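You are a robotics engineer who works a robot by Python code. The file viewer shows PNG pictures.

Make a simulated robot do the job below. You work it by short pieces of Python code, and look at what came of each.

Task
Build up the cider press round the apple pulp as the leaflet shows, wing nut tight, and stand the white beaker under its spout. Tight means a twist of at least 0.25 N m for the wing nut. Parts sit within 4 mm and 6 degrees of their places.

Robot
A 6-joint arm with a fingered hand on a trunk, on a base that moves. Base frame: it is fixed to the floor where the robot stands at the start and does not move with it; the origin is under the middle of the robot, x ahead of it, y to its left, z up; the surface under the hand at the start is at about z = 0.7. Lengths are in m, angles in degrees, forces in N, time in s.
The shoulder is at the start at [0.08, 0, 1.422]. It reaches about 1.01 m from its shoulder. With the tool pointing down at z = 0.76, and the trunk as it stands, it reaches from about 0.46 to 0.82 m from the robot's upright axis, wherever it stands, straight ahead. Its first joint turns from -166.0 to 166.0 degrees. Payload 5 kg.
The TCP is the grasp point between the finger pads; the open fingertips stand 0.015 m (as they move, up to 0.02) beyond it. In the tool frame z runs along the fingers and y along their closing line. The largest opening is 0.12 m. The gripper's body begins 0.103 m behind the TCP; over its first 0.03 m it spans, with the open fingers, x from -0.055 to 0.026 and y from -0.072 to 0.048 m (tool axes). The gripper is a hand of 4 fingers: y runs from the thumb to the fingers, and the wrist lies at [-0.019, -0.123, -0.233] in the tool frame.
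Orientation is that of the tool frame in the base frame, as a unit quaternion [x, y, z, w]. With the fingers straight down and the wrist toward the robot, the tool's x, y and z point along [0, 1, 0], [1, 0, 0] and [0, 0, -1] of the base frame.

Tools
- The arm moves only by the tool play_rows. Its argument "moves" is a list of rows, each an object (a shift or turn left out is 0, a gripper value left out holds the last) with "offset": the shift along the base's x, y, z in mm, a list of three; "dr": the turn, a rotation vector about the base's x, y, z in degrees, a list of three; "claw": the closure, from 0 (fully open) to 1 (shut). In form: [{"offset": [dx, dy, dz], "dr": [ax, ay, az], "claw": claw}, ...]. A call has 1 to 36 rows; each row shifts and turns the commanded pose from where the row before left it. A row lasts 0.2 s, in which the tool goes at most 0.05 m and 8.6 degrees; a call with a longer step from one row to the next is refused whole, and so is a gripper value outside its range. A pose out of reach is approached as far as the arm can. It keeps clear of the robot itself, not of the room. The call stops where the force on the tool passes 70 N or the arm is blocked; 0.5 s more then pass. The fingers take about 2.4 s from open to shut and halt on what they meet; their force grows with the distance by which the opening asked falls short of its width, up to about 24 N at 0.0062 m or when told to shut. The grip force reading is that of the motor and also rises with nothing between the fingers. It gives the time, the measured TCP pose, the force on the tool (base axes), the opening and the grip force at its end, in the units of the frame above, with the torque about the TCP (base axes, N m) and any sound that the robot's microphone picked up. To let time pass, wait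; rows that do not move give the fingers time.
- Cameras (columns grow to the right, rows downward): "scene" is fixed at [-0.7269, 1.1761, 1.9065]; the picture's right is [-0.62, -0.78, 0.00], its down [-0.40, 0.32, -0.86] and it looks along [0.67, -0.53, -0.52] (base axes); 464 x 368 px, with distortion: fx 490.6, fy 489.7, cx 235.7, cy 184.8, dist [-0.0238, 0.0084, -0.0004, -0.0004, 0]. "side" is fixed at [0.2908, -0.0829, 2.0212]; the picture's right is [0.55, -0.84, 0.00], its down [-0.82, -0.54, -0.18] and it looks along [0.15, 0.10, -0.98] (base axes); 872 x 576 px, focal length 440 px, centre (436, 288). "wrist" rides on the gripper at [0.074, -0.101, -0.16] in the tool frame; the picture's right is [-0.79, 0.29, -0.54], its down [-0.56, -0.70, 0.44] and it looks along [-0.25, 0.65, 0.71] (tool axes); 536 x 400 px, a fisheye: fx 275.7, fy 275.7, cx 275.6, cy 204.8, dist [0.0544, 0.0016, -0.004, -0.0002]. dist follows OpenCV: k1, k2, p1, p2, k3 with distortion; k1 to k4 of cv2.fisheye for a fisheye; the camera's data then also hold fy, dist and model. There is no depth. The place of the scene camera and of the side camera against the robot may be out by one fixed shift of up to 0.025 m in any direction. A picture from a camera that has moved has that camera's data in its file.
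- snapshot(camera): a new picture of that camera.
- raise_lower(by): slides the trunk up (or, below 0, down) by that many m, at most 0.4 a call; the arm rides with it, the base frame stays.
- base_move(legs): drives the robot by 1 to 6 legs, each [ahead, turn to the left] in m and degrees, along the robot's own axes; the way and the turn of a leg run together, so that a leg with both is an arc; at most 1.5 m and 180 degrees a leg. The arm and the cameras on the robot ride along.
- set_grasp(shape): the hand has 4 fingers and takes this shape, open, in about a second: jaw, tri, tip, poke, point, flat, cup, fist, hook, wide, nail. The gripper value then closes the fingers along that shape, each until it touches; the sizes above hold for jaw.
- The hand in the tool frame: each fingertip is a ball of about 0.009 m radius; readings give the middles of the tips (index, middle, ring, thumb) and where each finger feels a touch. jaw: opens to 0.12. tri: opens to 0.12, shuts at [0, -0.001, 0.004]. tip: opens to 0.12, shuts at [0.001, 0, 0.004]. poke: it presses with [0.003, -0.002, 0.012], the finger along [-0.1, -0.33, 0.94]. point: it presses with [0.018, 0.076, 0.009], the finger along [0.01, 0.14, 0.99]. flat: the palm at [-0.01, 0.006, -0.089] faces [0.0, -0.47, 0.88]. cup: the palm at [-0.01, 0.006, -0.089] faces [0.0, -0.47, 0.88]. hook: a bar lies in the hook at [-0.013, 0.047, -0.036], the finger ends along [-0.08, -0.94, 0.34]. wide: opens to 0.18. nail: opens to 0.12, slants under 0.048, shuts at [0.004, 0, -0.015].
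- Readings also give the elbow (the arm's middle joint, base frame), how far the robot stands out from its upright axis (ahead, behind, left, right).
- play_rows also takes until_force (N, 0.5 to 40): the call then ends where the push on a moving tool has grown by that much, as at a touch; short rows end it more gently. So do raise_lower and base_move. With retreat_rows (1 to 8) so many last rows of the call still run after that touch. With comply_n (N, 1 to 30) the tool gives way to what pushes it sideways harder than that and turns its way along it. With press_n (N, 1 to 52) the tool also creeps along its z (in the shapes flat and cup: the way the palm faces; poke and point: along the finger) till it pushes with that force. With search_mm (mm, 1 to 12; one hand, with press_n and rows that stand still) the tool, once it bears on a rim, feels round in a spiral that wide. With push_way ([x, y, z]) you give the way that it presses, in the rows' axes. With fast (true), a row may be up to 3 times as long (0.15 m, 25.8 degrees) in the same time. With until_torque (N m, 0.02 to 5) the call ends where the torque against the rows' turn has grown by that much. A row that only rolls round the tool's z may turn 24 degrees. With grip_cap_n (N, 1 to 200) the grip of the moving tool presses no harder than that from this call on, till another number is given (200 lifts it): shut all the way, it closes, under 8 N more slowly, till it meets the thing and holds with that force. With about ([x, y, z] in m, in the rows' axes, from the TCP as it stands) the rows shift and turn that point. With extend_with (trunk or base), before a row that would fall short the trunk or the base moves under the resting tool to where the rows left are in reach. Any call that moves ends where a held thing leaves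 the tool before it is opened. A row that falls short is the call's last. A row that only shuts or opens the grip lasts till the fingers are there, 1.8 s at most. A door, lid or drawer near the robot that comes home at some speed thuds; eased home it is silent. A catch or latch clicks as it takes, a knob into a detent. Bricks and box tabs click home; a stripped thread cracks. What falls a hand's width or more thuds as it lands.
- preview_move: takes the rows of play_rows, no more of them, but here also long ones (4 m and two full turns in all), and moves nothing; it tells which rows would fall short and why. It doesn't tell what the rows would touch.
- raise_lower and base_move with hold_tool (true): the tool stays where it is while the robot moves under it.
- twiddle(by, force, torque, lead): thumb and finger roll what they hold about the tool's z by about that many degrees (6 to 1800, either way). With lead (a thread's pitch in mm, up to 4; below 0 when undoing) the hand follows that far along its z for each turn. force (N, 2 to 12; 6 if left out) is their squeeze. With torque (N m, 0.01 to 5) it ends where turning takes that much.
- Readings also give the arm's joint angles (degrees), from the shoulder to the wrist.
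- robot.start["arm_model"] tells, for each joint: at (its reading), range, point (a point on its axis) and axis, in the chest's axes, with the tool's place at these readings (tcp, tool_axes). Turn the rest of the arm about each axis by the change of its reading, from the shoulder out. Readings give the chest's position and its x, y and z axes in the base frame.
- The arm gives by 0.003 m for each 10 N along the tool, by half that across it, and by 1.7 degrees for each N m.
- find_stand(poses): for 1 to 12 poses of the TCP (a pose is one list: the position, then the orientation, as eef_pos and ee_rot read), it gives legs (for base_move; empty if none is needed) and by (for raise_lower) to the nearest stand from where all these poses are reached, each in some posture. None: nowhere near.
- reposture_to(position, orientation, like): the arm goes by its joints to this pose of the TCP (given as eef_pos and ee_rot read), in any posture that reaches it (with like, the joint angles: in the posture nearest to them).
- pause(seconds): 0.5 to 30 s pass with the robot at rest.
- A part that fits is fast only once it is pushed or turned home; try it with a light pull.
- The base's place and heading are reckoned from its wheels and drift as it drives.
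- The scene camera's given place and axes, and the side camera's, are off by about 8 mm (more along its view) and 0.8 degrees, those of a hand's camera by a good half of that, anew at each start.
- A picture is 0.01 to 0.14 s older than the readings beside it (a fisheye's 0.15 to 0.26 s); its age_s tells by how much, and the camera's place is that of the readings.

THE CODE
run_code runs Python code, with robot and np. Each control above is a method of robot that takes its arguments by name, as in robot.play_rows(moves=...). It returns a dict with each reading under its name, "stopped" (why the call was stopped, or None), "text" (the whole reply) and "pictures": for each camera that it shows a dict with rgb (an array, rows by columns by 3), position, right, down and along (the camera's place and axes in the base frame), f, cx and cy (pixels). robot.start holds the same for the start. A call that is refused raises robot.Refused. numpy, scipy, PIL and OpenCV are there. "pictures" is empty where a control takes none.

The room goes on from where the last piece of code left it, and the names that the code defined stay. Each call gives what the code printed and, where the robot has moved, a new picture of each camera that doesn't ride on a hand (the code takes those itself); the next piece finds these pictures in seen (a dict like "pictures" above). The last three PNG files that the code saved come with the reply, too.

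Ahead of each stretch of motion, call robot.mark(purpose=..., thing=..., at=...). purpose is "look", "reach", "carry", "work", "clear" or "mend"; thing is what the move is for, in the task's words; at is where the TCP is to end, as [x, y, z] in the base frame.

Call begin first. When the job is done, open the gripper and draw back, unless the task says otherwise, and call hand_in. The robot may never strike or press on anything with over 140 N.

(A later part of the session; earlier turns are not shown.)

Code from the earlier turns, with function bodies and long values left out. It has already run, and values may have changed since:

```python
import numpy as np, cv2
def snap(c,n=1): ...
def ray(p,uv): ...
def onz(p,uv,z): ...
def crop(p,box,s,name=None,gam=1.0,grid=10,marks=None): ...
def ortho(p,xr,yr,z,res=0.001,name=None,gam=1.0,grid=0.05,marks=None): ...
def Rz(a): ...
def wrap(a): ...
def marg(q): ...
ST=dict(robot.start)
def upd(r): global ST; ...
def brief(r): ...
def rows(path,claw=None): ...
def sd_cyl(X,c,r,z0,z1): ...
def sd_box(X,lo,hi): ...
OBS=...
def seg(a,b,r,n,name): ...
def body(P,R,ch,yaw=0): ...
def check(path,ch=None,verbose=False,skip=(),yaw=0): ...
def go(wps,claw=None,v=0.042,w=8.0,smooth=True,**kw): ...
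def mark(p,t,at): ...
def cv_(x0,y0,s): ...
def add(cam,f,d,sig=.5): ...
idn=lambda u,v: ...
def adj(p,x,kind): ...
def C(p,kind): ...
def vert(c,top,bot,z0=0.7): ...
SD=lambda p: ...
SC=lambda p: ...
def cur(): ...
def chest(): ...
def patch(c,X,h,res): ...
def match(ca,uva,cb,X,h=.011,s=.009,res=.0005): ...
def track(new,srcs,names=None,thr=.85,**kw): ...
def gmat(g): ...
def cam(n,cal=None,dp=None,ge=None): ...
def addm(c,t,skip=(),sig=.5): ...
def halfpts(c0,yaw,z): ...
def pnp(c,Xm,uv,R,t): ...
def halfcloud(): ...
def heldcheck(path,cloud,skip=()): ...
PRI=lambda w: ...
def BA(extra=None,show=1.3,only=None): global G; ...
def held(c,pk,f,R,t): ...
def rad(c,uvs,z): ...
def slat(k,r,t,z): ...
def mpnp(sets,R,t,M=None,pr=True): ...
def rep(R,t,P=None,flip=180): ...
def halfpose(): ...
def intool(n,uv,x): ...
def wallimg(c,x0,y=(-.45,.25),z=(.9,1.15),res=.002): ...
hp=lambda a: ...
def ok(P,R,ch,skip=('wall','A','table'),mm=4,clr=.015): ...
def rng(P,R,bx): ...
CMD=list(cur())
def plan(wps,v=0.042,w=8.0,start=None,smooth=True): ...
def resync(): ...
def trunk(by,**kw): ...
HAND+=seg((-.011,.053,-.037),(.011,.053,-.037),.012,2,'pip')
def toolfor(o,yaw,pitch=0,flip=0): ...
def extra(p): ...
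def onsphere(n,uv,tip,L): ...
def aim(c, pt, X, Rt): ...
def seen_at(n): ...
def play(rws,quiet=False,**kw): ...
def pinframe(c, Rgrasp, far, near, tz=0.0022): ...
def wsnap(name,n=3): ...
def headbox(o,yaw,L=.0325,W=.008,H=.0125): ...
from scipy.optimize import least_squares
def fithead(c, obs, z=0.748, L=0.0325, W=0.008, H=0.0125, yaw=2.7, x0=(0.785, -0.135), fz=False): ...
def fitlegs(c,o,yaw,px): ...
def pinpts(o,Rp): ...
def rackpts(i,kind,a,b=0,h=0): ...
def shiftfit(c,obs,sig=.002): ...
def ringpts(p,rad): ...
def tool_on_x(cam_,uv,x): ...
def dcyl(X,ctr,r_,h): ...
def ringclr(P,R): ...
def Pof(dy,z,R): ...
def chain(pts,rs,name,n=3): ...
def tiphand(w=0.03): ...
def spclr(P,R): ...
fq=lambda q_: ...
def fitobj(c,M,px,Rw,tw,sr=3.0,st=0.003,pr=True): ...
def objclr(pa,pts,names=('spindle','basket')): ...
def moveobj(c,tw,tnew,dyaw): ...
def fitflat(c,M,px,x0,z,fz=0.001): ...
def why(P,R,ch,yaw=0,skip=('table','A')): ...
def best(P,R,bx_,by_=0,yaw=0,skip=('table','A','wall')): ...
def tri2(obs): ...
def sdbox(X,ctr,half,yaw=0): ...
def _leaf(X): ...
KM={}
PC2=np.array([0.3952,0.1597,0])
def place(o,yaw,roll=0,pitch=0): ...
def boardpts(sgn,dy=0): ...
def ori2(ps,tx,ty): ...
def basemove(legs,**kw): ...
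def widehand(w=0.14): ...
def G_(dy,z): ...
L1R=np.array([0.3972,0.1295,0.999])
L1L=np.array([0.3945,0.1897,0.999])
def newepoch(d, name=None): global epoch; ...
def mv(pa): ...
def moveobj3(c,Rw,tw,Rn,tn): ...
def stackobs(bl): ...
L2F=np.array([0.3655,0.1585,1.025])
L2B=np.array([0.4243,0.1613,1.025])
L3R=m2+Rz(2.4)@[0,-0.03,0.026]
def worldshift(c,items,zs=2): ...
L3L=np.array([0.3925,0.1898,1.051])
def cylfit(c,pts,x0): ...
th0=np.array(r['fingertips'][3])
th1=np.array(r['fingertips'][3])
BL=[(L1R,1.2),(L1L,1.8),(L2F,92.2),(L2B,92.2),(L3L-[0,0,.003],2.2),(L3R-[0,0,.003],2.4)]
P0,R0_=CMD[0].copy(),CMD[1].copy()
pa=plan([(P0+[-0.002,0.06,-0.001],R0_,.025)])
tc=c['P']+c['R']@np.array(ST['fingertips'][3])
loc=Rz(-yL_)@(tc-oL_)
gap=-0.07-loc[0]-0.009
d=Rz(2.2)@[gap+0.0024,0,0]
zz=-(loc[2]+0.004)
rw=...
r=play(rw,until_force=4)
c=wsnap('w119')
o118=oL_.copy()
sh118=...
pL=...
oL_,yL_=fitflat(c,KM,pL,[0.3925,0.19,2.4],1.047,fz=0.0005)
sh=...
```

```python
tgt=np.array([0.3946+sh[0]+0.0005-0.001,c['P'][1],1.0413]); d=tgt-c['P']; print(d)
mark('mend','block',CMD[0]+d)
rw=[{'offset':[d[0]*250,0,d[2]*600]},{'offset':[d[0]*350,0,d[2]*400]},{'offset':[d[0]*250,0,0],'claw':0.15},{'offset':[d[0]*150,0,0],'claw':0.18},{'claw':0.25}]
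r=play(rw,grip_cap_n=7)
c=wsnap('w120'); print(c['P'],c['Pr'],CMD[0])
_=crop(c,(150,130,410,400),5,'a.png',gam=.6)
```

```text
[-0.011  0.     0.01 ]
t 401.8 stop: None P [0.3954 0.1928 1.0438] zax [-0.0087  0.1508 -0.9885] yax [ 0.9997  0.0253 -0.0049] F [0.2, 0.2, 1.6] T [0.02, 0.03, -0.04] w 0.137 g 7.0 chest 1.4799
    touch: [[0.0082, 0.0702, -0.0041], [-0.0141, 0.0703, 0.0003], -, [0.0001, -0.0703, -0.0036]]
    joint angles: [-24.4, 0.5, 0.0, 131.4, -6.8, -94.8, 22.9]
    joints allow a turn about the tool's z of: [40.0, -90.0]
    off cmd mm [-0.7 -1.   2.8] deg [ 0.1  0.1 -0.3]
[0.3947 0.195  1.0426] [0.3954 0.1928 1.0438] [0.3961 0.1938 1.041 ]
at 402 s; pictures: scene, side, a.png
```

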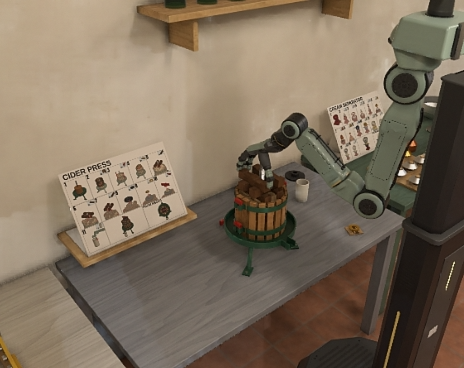

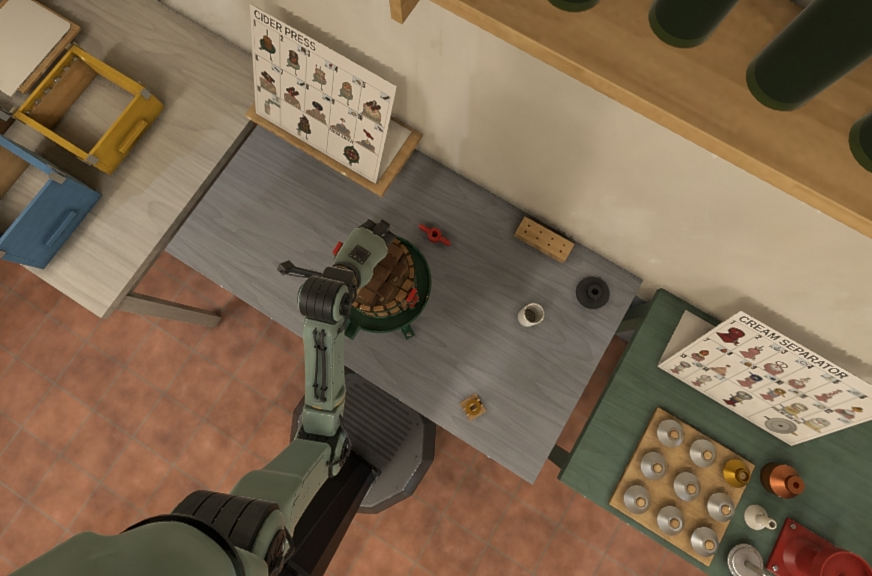

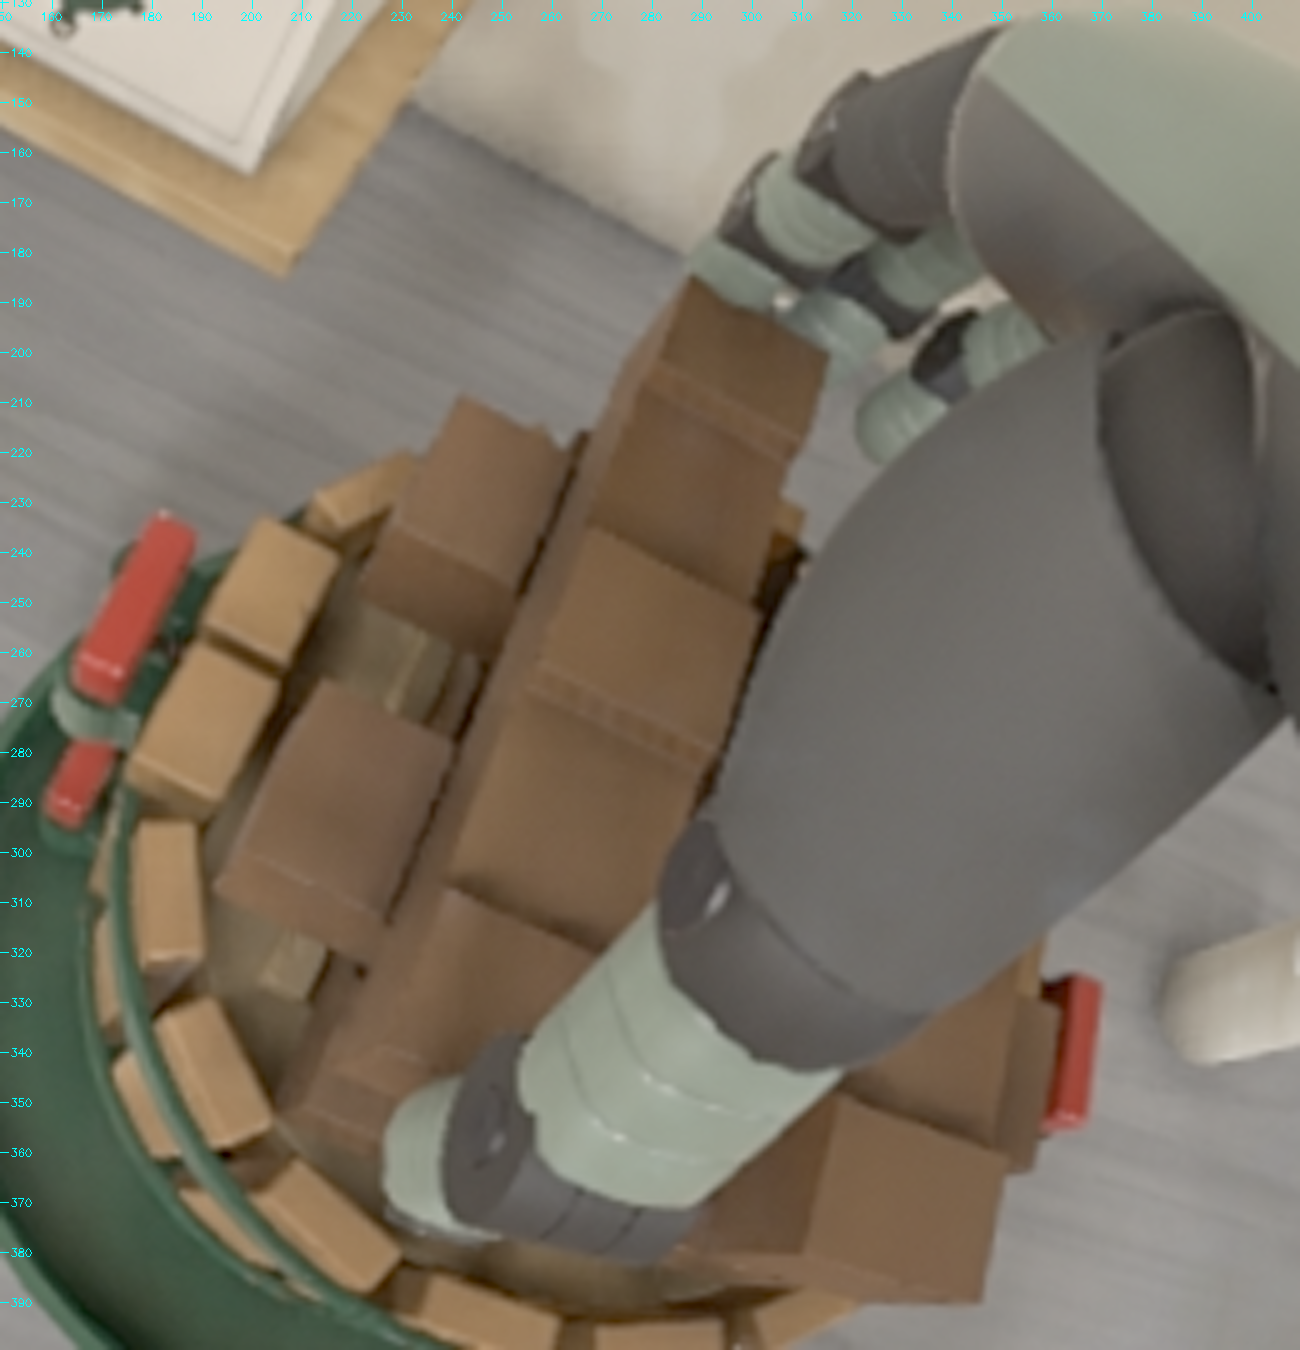

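```python
pL={'FL':(287.9,184.5),'FR':(315.7,200.1),'fL':(280.5,201.9),'fR':(310.1,217.7),'mL':(267.5,234.7),'mR':(301.5,252.1),'nL':(256.9,261.7),'nR':(293.1,279.5),'oL':(238.9,307.1),'NL':(226.1,339.1),'NLb':(215.5,343.9)}
oL_,yL_=fitflat(c,KM,pL,[0.3925,0.19,2.4],1.047,fz=0.0005)
sh,_=worldshift(c,[(L2B-[0,0,.003],92.2,{'FR':(242.1,207.9),'FL':(229.1,234.7)}),(L2F-[0,0,.003],92.2,{'FR':(214.5,264.9),'FL':(197.5,299.1)})],zs=.5)
print(oL_-sh)
# look at the plate from the earlier picture, for the next pick
c114=seen_at('w114')
for nm,z,pts in (('hole',0.726,[(288.2,147),(295,145),(301,153),(297.5,156),(290,152)]),('hub',0.726,[(280,146),(284,140),(290,138.7),(298,141),(284,155),(292,161),(298,162.5)]),('rim',0.707,[(254.8,150),(258,138),(270,131.5),(283,132.5),(258,163),(270,177),(285,186.5),(300,190)])):
    Xp=onz(c114,np.array(pts),z); s=least_squares(lambda p:np.hypot(*(Xp[:,:2]-p[:2]).T)-p[2],[.73,-.36,.02],x_scale=.001); print(nm,s.x,np.round(s.fun*1000,1))
S_c=SD(snap('side',6)); _=ortho(S_c,(0.66,0.80),(-0.43,-0.29),0.726,0.0002,'c.png',.5,0.02)
_=crop(seen_at('w109'),(380,280,430,340),14,'a.png',gam=.5); _=crop(seen_at('w108'),(375,285,425,345),14,'b.png',gam=.5)
```

```text
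fit [ 0.3962  0.1942  1.6151 -0.0001] [-0.7 -0.8  0.2 -0.2 -0.4  0.1  0.7  1.2  0.  -0.6  0.1 -0.3 -0.4  0.7  0.2  0.9  0.3 -0.9  0.1  0.3 -0.  -0.4]
shift [-1.31  3.7   0.1  -0.86] [-0.1  0.4 -0.5  0.1  0.1 -0.4  0.3  0.1]
[0.3975 0.1905 1.0468]
hole [ 0.7287 -0.3627  0.0098] [-0.2  0.3 -0.3  0.2  0.1]
hub [ 0.7283 -0.3619  0.0212] [ 0.3 -1.  -0.3  0.9  0.8  0.3 -1. ]
rim [ 0.7274 -0.3646  0.0508] [-0.6 -0.1  0.3 -0.   0.6 -0.   0.1 -0.2]
at 402 s; pictures: c.png, a.png, b.png
```

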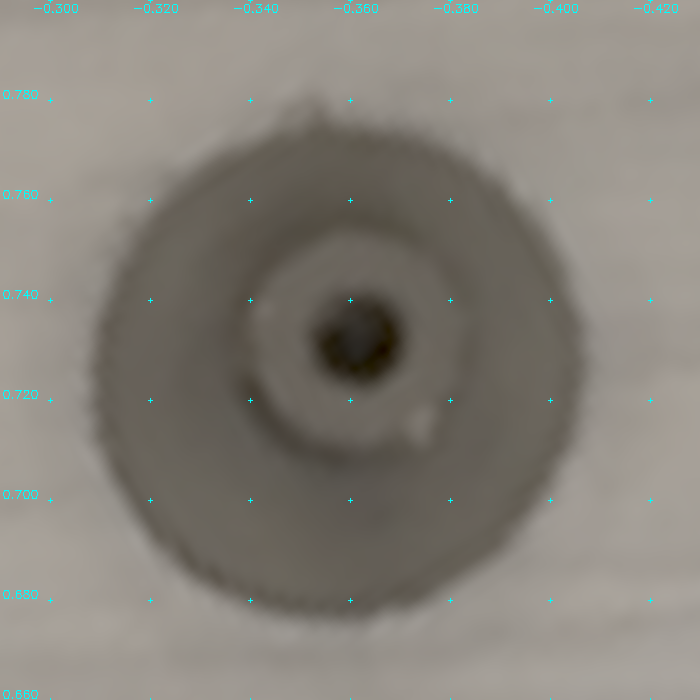

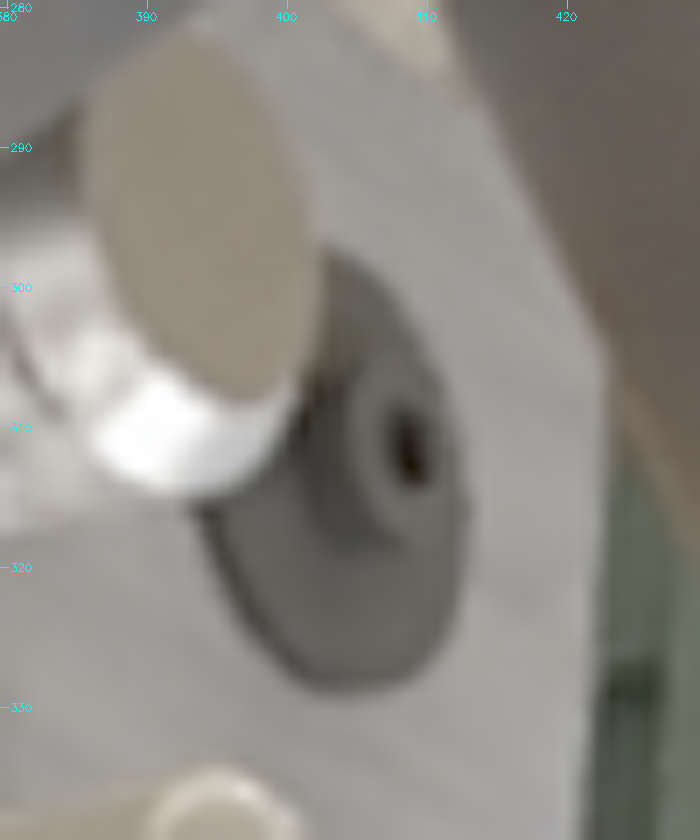

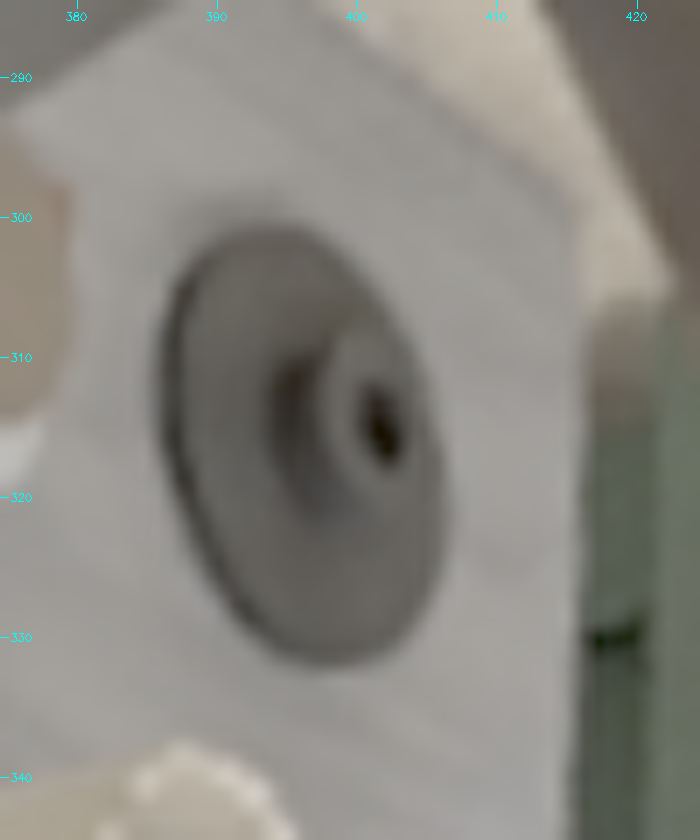

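```python
r=play([{'offset':[-1.4,0,0]},{'offset':[-1.3,0,0]},{}])
mark('clear','block',CMD[0]+[0,0,0.04])
r=play([{'claw':0.12}]); print(r.get('touch'))
HAND[:]=widehand(0.157)
PL=np.array([0.729,-0.362,0.726])
for ps in (-40,-25,-10):
    Rk=ori2(ps,0,0); print(ps,rng(PL,Rk,chest()[0]),[why(PL,Rk,(chest()[0],chest()[1],z)) for z in (1.13,1.16,1.19)])
P0,R0_=CMD[0].copy(),CMD[1].copy(); dz=-0.32; Rk=ori2(-28,0,0)
pa=plan([(P0+[0.001,0.002,0.036],R0_,.014),((0.545,0.207,1.08),ori2(2,0,4)),((0.60,0.06,1.08),ori2(-8,0,2)),(PL+[0,0,0.045-dz],Rk)])
check(pa); print([spclr(*x)[0] for x in pa[:12]],[why(P,R,chest())[2].get('stack') for P,R in pa[:7]])
print(robot.preview_move(moves=rows(pa))['text'][:100])
```

```text
t 402.9 stop: None P [0.3933 0.1938 1.0425] zax [-0.0087  0.1508 -0.9885] yax [ 0.9997  0.0253 -0.0049] F [1.1, -0.7, 1.6] T [0.01, -0.06, -0.05] w 0.1381 g 7.2 chest 1.4799
    touch: [[0.0088, 0.0717, -0.0049], [-0.015, 0.0705, 0.0011], -, [0.0007, -0.0694, -0.0037]]
    joint angles: [-24.7, 0.2, 0.0, 131.6, -7.0, -94.8, 23.1]
    joints allow a turn about the tool's z of: [40.0, -90.0]
    off cmd mm [-0.1  0.   1.5] deg [ 0.1  0.1 -0.3]
t 404.3 stop: None P [0.3936 0.1932 1.0416] zax [-0.0113  0.1536 -0.9881] yax [ 0.9997  0.0227 -0.0079] F [0.8, 0.2, -0.3] T [0.03, -0.01, 0.0] w 0.1584 g 0.1 chest 1.4799
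    mean force: [0.43, 0.02, 0.59]
    joint angles: [-24.7, 0.2, 0.0, 131.6, -7.0, -94.9, 23.1]
    joints allow a turn about the tool's z of: [40.0, -90.0]
    off cmd mm [ 0.2 -0.6  0.6] deg [ 0.2  0.3 -0.5]
None
-40 1.00-1.20 [(39, 41, {}), (34, 36, {}), (26, 28, {})]
-25 1.00-1.20 [(38, 40, {}), (32, 34, {}), (24, 26, {})]
-10 1.00-1.16 [(29, 31, {'wall': (22, 'index')}), (21, 23, {'wall': (22, 'index')}), None]
rows 23 joint margin (np.float64(13.8), 3, array([-25.,   3.,   0., 133.,  -7., -99.,  22.])) elbow (np.float64(0.115), np.float64(0.016), 0) {'spindle': (0.02, 'thumb', 6), 'wall': (0.03, 'index', 23), 'stack': (0.008, 'thumb', 0)}
[np.float64(23.0), np.float64(25.9), np.float64(35.0), np.float64(47.7), np.float64(50.4), np.float64(30.9), np.float64(20.1), np.float64(35.3), np.float64(49.2), np.float64(64.2), np.float64(88.1), np.float64(117.9)] [(8, 'thumb'), (9, 'thumb'), (13, 'middle'), (24, 'thumb'), None, None, None]
every row is in reach
fingertips at the last pose, as now bent (base frame): [[0.811, -0.398, 1.101]
at 404 s; pictures: scene, side
```

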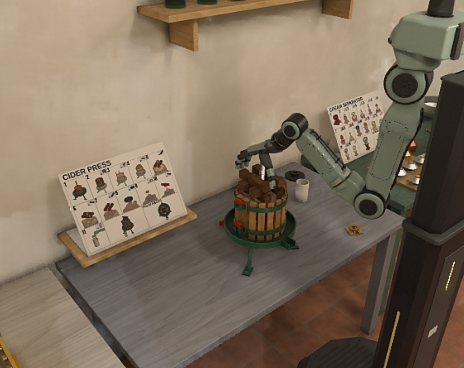

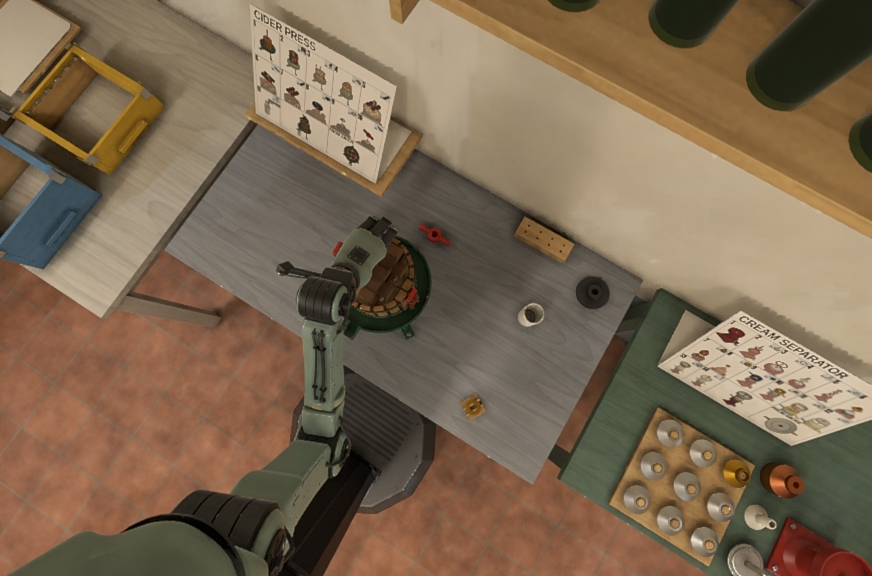

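```python
Rk=ori2(-32,0,0); dz=-0.315
pa=plan([(P0+[0.001,0.002,0.036],R0_,.014),((0.545,0.207,1.08),ori2(2,0,4)),((0.60,0.06,1.08),ori2(-8,0,2)),(PL+[0,0,0.045-dz],Rk)])
rw=rows(pa)
for k,d in enumerate(rw): d['claw']=0.12 if k<10 else 0.62
mark('reach','black plate',PL)
r=play(rw)
if not r['stopped']: trunk(dz)
c=wsnap('w121'); print(c['P'],c['Pr'],CMD[0])
_=crop(c,(160,170,380,380),5,'a.png',gam=.5)
S_c=SD(snap('side',10)); S_stack=S_c
mk=[Rz(1.9)@(v+[0,s*0.03,0])+[PC2[0],PC2[1],1.048] for s in (1,-1) for k,v in KM.items() if 'b' not in k]
_=ortho(S_c,(0.30,0.48),(0.07,0.25),1.048,0.0002,'c.png',.6,0.02,marks=mk)
```

```text
t 409.4 stop: None P [ 0.73   -0.3594  1.0875] zax [-0.0074  0.0051 -1.    ] yax [ 0.8452 -0.5343 -0.0089] F [0.7, -0.5, 0.3] T [-0.03, -0.01, -0.01] w 0.0688 g 0.1 chest 1.4799
    joint angles: [26.3, 58.5, 0.0, 41.7, -3.9, -63.9, 6.4]
    joints allow a turn about the tool's z of: [30.0, -30.0]
    off cmd mm [1.  2.6 1.5] deg [ 0.3  0.4 -0.3]
t 413.5 stop: None P [ 0.7301 -0.3604  0.7754] zax [-0.0029  0.0053 -1.    ] yax [ 0.8453 -0.5343 -0.0053] F [0.1, 0.0, 0.1] T [0.03, -0.01, 0.01] w 0.0688 g 0.0 chest 1.1633
    joint angles: [26.3, 58.3, 0.0, 42.4, -3.8, -64.0, 6.4]
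    off cmd mm [1.1 1.6 4.4]
[ 0.7306 -0.3592  0.7739] [ 0.7301 -0.3604  0.7754] [ 0.729 -0.362  0.771]
at 414 s; pictures: scene, side, a.png, c.png
```

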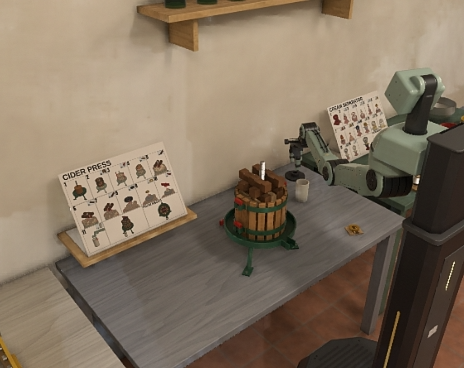

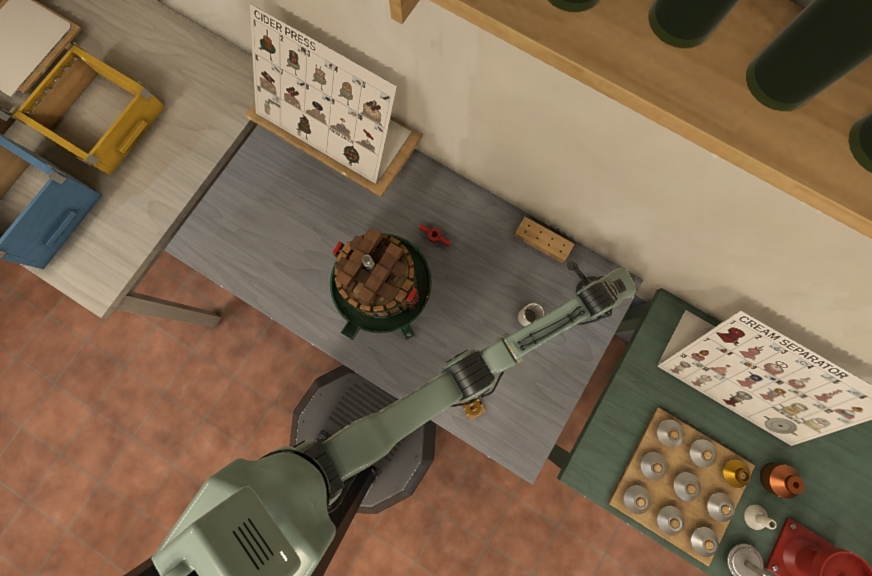

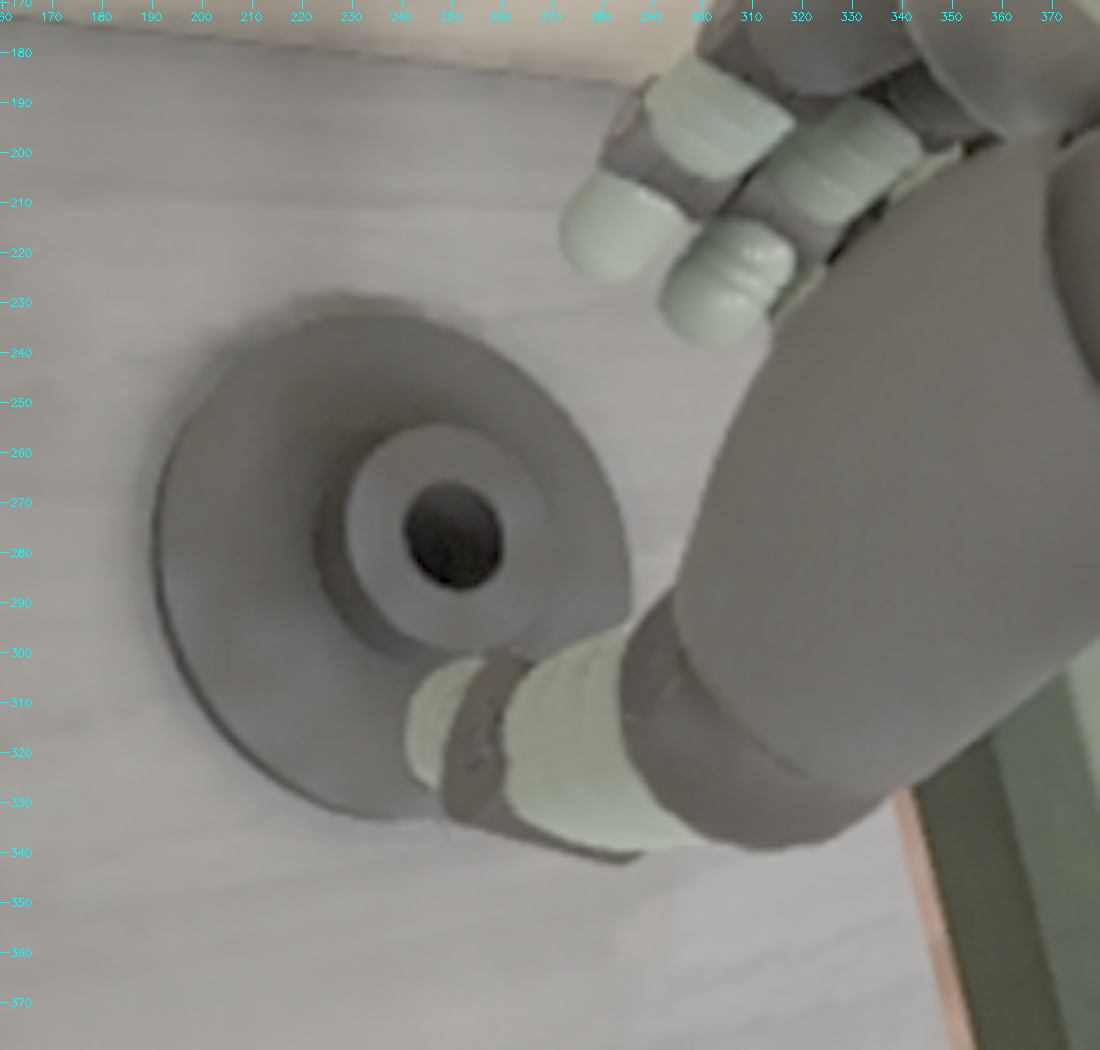

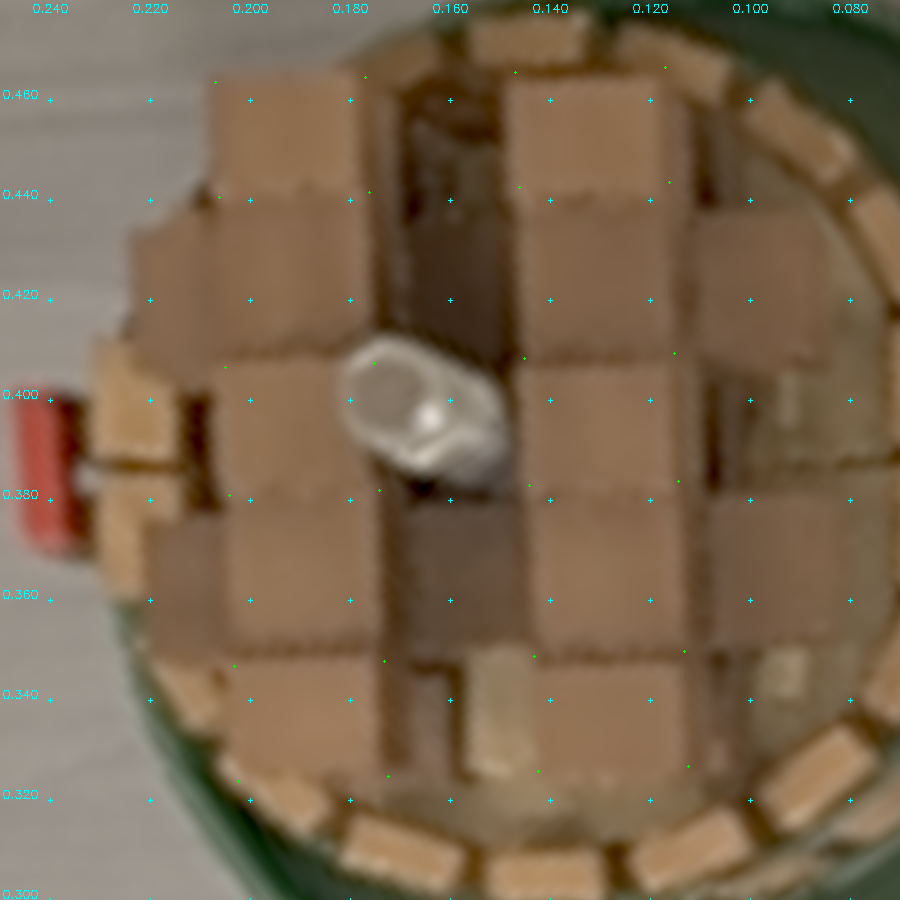

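```python
L3L=np.array([0.3955,0.1905,1.048]); L3R=np.array([0.3947,0.1302,1.048])
def cp(pts,o,s): return np.array(pts,float)/s+np.array(o)-0.5
o_=(160,170)
A={'hole':cp([(403,535),(445,480),(503,540),(465,592),(420,492),(490,505),(420,572)],o_,5),
'hub':cp([(345,520),(380,445),(440,423),(500,445),(370,600),(430,645)],o_,5),
'rim':cp([(350,313),(450,325),(550,390),(610,480),(632,590),(162,540),(175,630),(230,735),(310,800)],o_,5),
'hubb':cp([(313,540),(330,600),(380,655)],o_,5),'rimb':cp([(151,540),(165,632),(222,740)],o_,5)}
o2=(200,90)
B={'hole':cp([(535,355),(560,334),(610,382),(590,401),(548,380),(595,352)],o2,6),'hub':cp([(484,340),(505,303),(545,294),(600,312),(510,395),(560,432)],o2,6),
'rim':cp([(333,360),(352,290),(430,256),(510,258),(350,435),(420,520),(515,578),(600,600)],o2,6),'hubb':cp([(457,385),(480,435),(540,476)],o2,6),'rimb':cp([(324,380),(345,455),(420,543),(510,597),(590,614)],o2,6)}
def res(p):
    zt,zd,rh,rb,rr=p[4:9]; out=[]
    for cc,D,ce in ((c,A,p[:2]),(c114,B,p[2:4])):
        z0=p[9] if cc is c else p[10]
        for k,(z,rad) in {'hole':(zt,rh),'hub':(zt,rb),'rim':(zd,rr),'hubb':(zd,rb),'rimb':(0.70,rr)}.items():
            X=onz(cc,D[k],z+z0); out+=list((np.hypot(*(X[:,:2]-ce).T)-rad)*1000)
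    return np.r_[out,p[9]/.003,p[10]/.003,(rr-0.049)/0.001]
s=least_squares(res,[.729,-.362,.729,-.362,.726,.707,.01,.021,.05,0,0],x_scale=.001); print(np.round(s.x,4),np.round(s.fun,1))
```

```text
[ 0.7307 -0.3645  0.7277 -0.3636  0.7221  0.7061  0.0098  0.0211  0.05    0.0001  0.0027] [ 0.4  0.6  0.1  0.6  0.2  0.2  0.3  0.2  0.   0.3  0.1  0.2 -0.1 -0.2  0.2  0.2 -0.1 -0.8 -0.6 -0.3  0.6  0.9 -0.2 -0.9 -0.1 -0.3 -0.4  0.4 -0.3 -0.3 -0.7
 -0.3 -0.3 -0.5  0.7 -0.3  0.5  1.8  1.   0.6 -0.1  0.1 -1.5  0.2  1.3  1.   0.3  0.4 -0.6 -1.3 -1.8 -0.5  0.1 -0.1  0.1 -0.1  0.   0.9  1. ]
at 414 s; pictures: none, as the robot has not moved
```

```python
HC_=np.array([0.7307,-0.3645,0.7222])
T1=aim(c,np.array([-0.002,0.001,0]),HC_+[0,0,0.004],ori2(-32,0,1)); print(T1[0]-CMD[0])
pa=plan([(T1[0]+[0,0,0.015],T1[1],.02),(T1[0],T1[1],.01)])
r=play(rows(pa))
if not r['stopped'] and not r.get('touch'):
    r=play([{'offset':[0,0,-1.2]} for _ in range(6)],until_force=1.5)
c=wsnap('w122'); print(c['P'],c['Pr'],CMD[0],r['fingertips'])
_=crop(c,(180,150,380,350),5,'a.png',gam=.5)
```

```text
[ 0.0003 -0.003  -0.0477]
t 415.1 stop: None P [ 0.7311 -0.3633  0.7248] zax [ 0.0119  0.0157 -0.9998] yax [ 0.8462 -0.5329  0.0017] F [0.0, -0.4, 1.0] T [-0.02, -0.02, 0.01] w 0.0685 g 0.1 chest 1.1638
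    joint angles: [26.8, 58.8, 0.0, 32.8, -2.8, -54.5, 6.4]
    joints allow a turn about the tool's z of: [20.0, -20.0]
    off cmd mm [1.8 1.8 1.5] deg [ 0.3 -0.1 -0.5]
t 416.4 stop: stopped in row 4: the force on the tool changed by as much as was asked; the commanded pose now lies on the row's line, as far along as the tool got P [ 0.7299 -0.3637  0.7216] zax [ 0.0146  0.0149 -0.9998] yax [ 0.8462 -0.5329  0.0044] F [-1.0, -0.2, 0.3] T [-0.04, -0.04, 0.01] w 0.0688 g 0.1 chest 1.1638
    touch: [-, [-0.0185, 0.0419, 0.015], -, -]
    joint angles: [26.8, 58.2, 0.0, 33.7, -2.9, -54.8, 6.5]
    joints allow a turn about the tool's z of: [30.0, -20.0]
    stopped in row 4: the force on the tool changed by as much as was asked; the commanded pose now lies on the row's line, as far along as the tool got
    off cmd mm [0. 0. 0.] deg [0. 0. 0.]
[ 0.7305 -0.3619  0.7233] [ 0.7299 -0.3637  0.7216] [ 0.7299 -0.3637  0.7216] [[0.0084, 0.0434, 0.006], [-0.0141, 0.0426, 0.004], [-0.0348, 0.0443, 0.0006], [0.0001, -0.0443, 0.0031]]
at 416 s; pictures: scene, side, a.png
```

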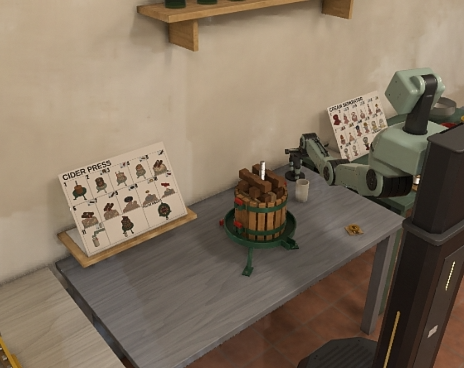

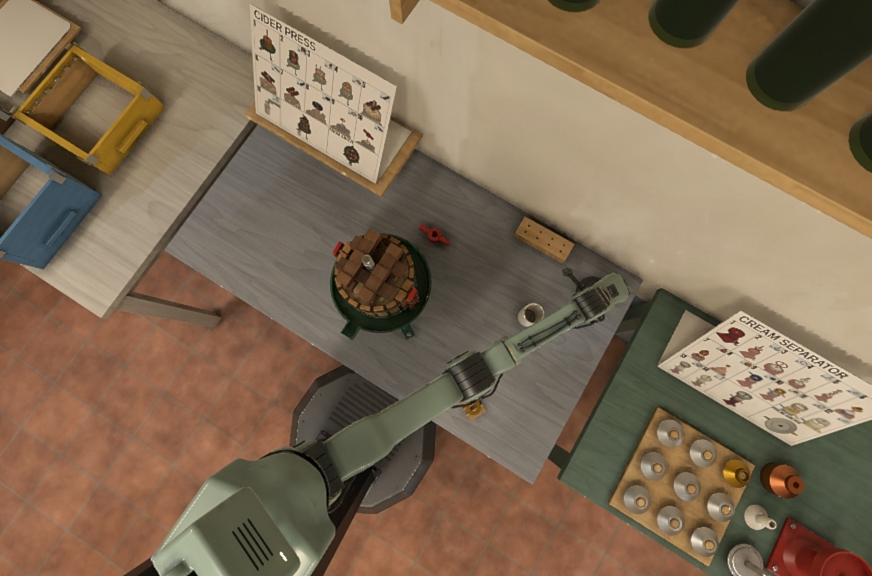

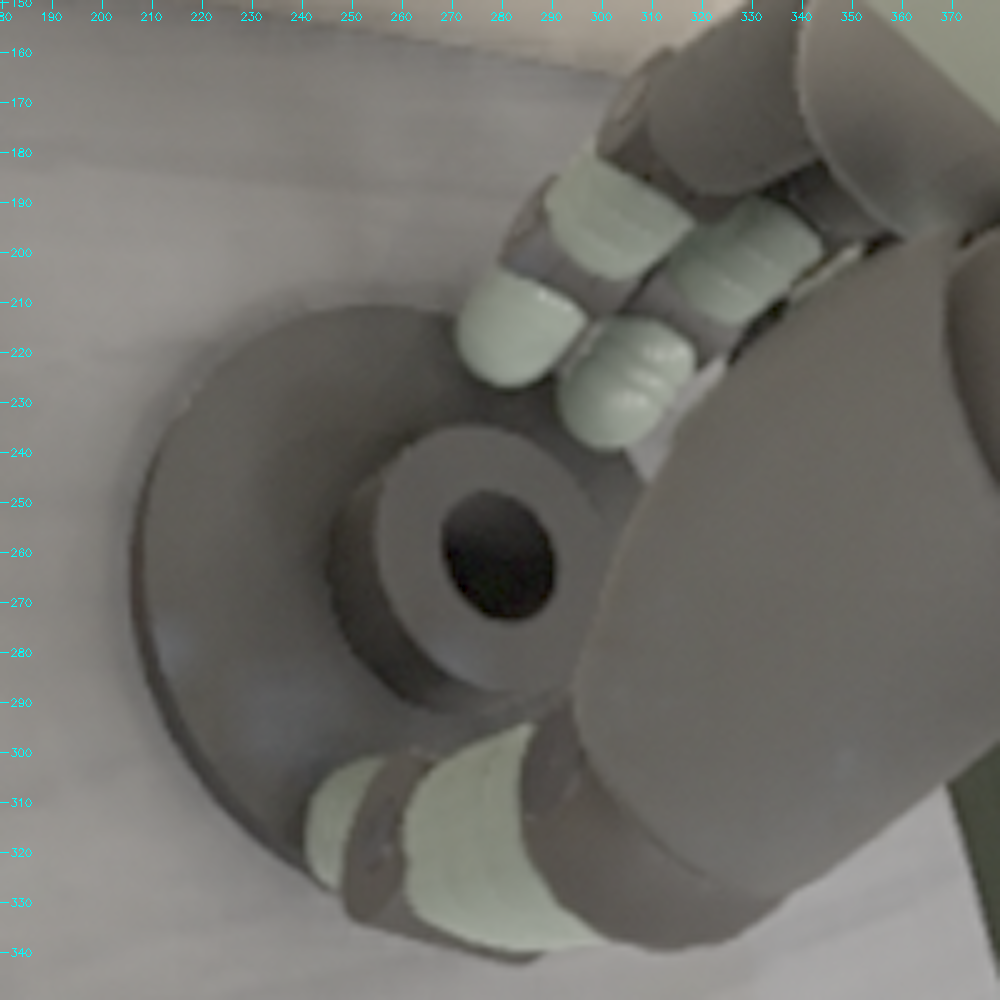

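```python
def intool(c,uv,zt):
    d=c['R'].T@ray(c,uv)[0]; o=c['R'].T@(c['position']-c['P']); return o+d*(zt-o[2])/d[2]
h=intool(c,(279.3,260.5),-0.0007); print(h)
d=c['R']@(h-[-0.002,0.001,0]); d[2]=0.0004; print(d)
if np.linalg.norm(d)<0.006:
    r=play([{'offset':list(d*1000),'claw':0.68},{'claw':0.83},{'claw':0.83}],grip_cap_n=18)
    c=wsnap('w123'); print(c['P'],c['Pr'],CMD[0],r['fingertips'])
    _=crop(c,(180,150,380,350),5,'a.png',gam=.5)
```

```text
[-0.0022  0.0007 -0.0007]
[-0.0003 -0.      0.0004]
t 418.1 stop: None P [ 0.73   -0.3636  0.7219] zax [ 0.0129  0.0139 -0.9998] yax [ 0.8476 -0.5306  0.0035] F [1.1, 1.6, 0.2] T [0.02, -0.02, 0.03] w 0.0382 g 15.4 chest 1.1638
    mean force: [-0.51, 1.3, 0.54]
    touch: [[0.0058, 0.0233, 0.0048], [-0.0111, 0.0219, 0.0047], -, [-0.0003, -0.0166, 0.0016]]
    joint angles: [26.8, 58.1, 0.0, 33.9, -2.7, -54.9, 6.3]
    joints allow a turn about the tool's z of: [20.0, -20.0]
    off cmd mm [ 0.4  0.1 -0.1] deg [-0.1  0.1  0.2]
[ 0.7305 -0.3618  0.7236] [ 0.73   -0.3636  0.7219] [ 0.7296 -0.3637  0.722 ] [[0.0084, 0.0296, 0.0046], [-0.0132, 0.0281, 0.0037], [-0.0354, 0.0244, 0.0], [0.0003, -0.0239, 0.0017]]
at 418 s; pictures: scene, side, a.png
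```

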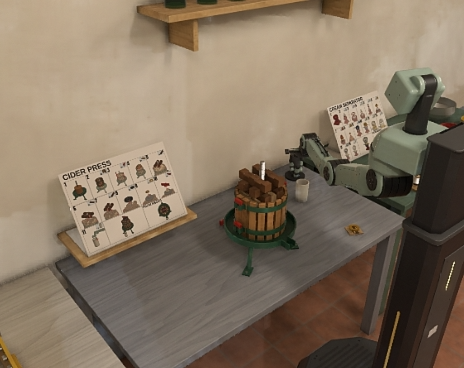

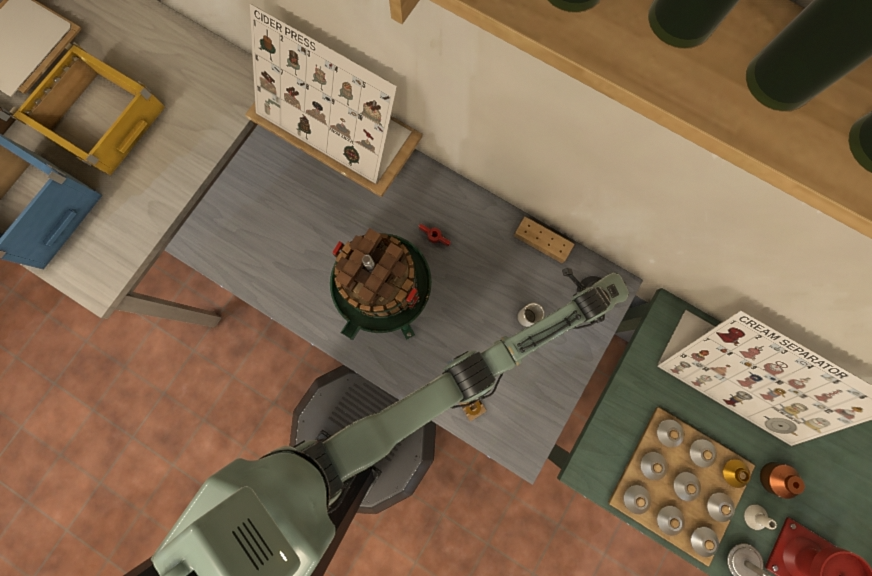

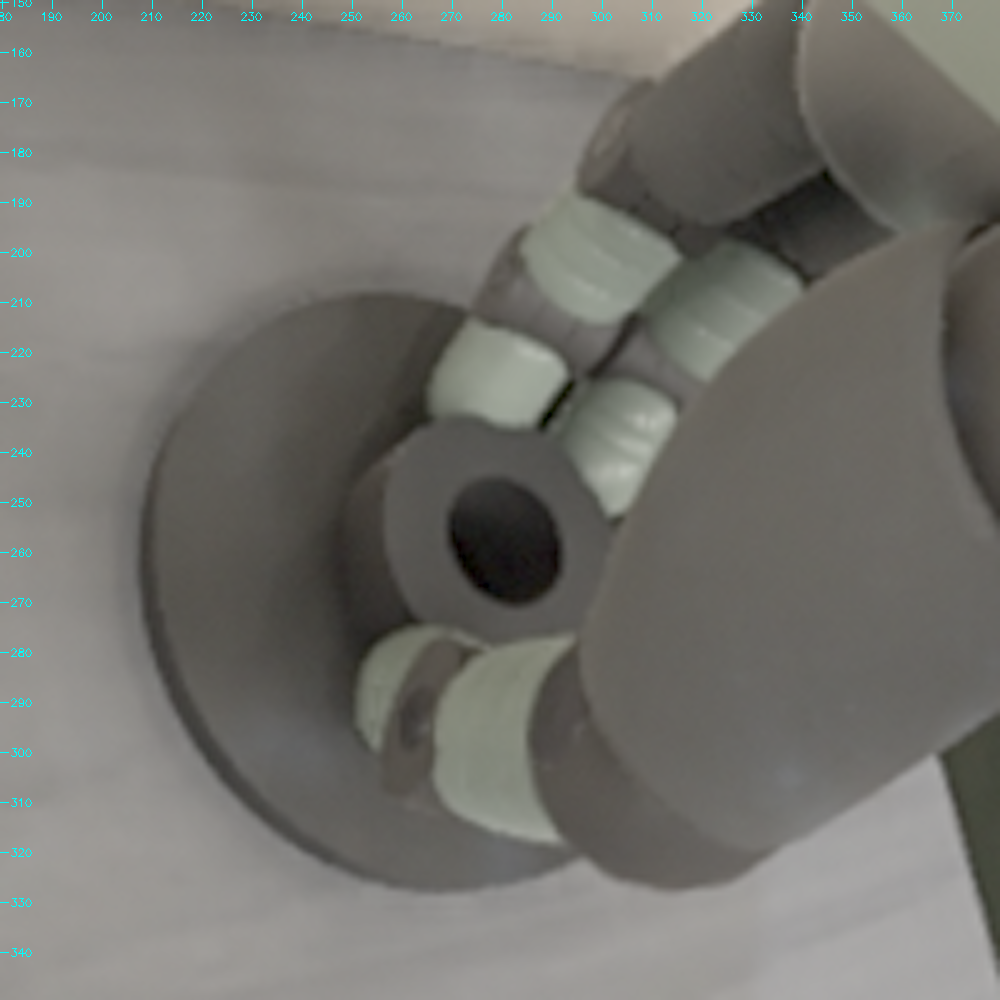

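```python
mark('carry','black plate',[PC2[0],PC2[1],1.07])
r=play([{'claw':0.86},{'offset':[0,0,3]},{'offset':[0,0,6]},{'offset':[0,0,8]}],grip_cap_n=20)
c=wsnap('w124'); print(c['P'],c['Pr'],CMD[0],r['fingertips'])
_=crop(c,(180,150,380,350),5,'a.png',gam=.5)
```

```text
t 419.4 stop: None P [ 0.7281 -0.3619  0.7393] zax [ 0.0119  0.0157 -0.9998] yax [ 0.8467 -0.5321  0.0017] F [0.0, -0.8, -4.6] T [-0.01, 0.03, 0.03] w 0.0347 g 19.9 chest 1.1646
    touch: [[0.0049, 0.0226, 0.0043], [-0.0112, 0.0205, 0.0046], -, [0.0012, -0.0172, 0.0033]]
    joint angles: [26.8, 57.3, 0.0, 38.3, -2.7, -58.6, 6.2]
    joints allow a turn about the tool's z of: [30.0, -20.0]
    off cmd mm [-1.5  1.7  0.3] deg [0.  0.2 0.1]
[ 0.729  -0.3622  0.7393] [ 0.7281 -0.3619  0.7393] [ 0.7296 -0.3637  0.739 ] [[0.0077, 0.0277, 0.005], [-0.014, 0.0271, 0.0049], [-0.0352, 0.0219, 0.0], [0.0009, -0.0234, 0.003]]
at 419 s; pictures: scene, side, a.png
```

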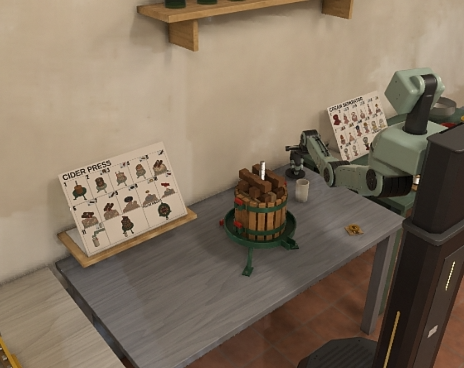

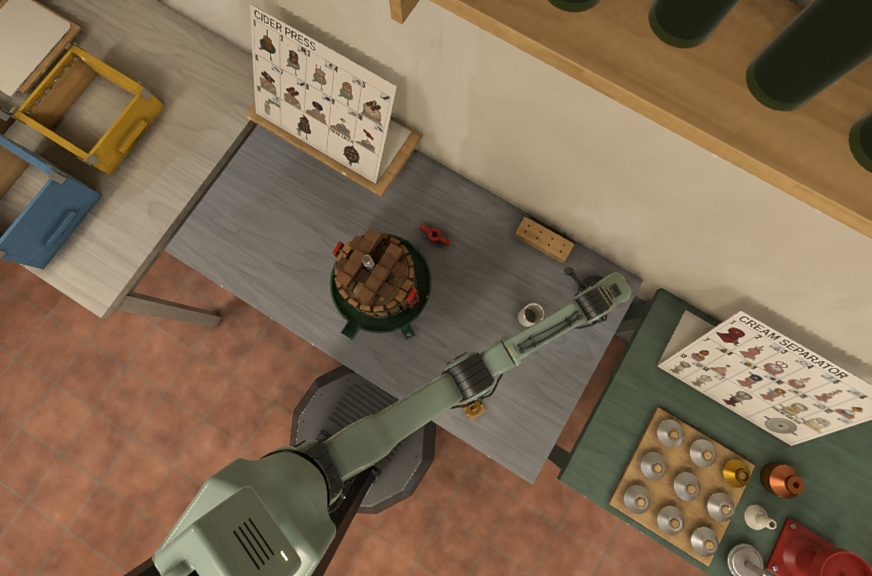

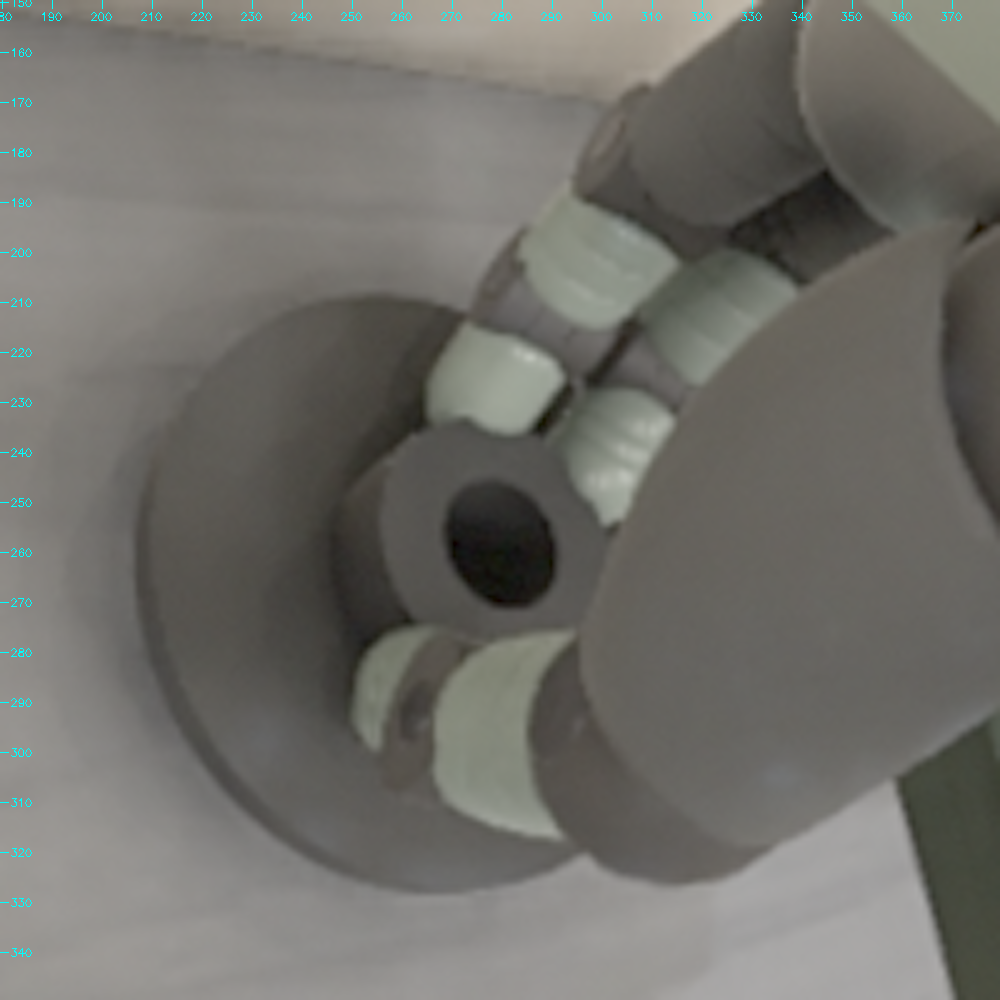

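```python
def holec(c,box=(262,238,300,278)):
    x0,y0,x1,y1=box; g=c['f32'][y0:y1,x0:x1].mean(2); g=cv2.resize(g,None,fx=5,fy=5,interpolation=cv2.INTER_CUBIC)
    t=(np.percentile(g,10)+np.median(g[g>np.percentile(g,45)]))/2
    n,lab,st,ce=cv2.connectedComponentsWithStats((g<t).astype(np.uint8)); i=lab[g.shape[0]//2,g.shape[1]//2]
    return (ce[i]+.5)/5-.5+[x0,y0],st[i,4]/25
print(holec(seen_at('w123')),holec(c))
r=upd(robot.pause(seconds=2)); brief(r)
c=wsnap('w125'); print(holec(c))
```

```text
(array([280.5647, 258.0375]), np.float64(458.84)) (array([279.6879, 258.6509]), np.float64(452.24))
t 421.4 stop: None P [ 0.7283 -0.3617  0.7392] zax [ 0.0119  0.0157 -0.9998] yax [ 0.8467 -0.5321  0.0017] F [0.5, -0.6, -5.4] T [0.02, -0.01, 0.05] w 0.0347 g 19.8 chest 1.1647
    mean force: [-0.05, -0.11, -5.27]
    touch: [[0.005, 0.0223, 0.0047], [-0.011, 0.0222, 0.0052], -, [0.0016, -0.0168, 0.0027]]
    joint angles: [26.8, 57.4, 0.0, 38.2, -2.7, -58.6, 6.2]
(array([279.6136, 258.6479]), np.float64(452.84))
at 421 s; pictures: scene, side
```

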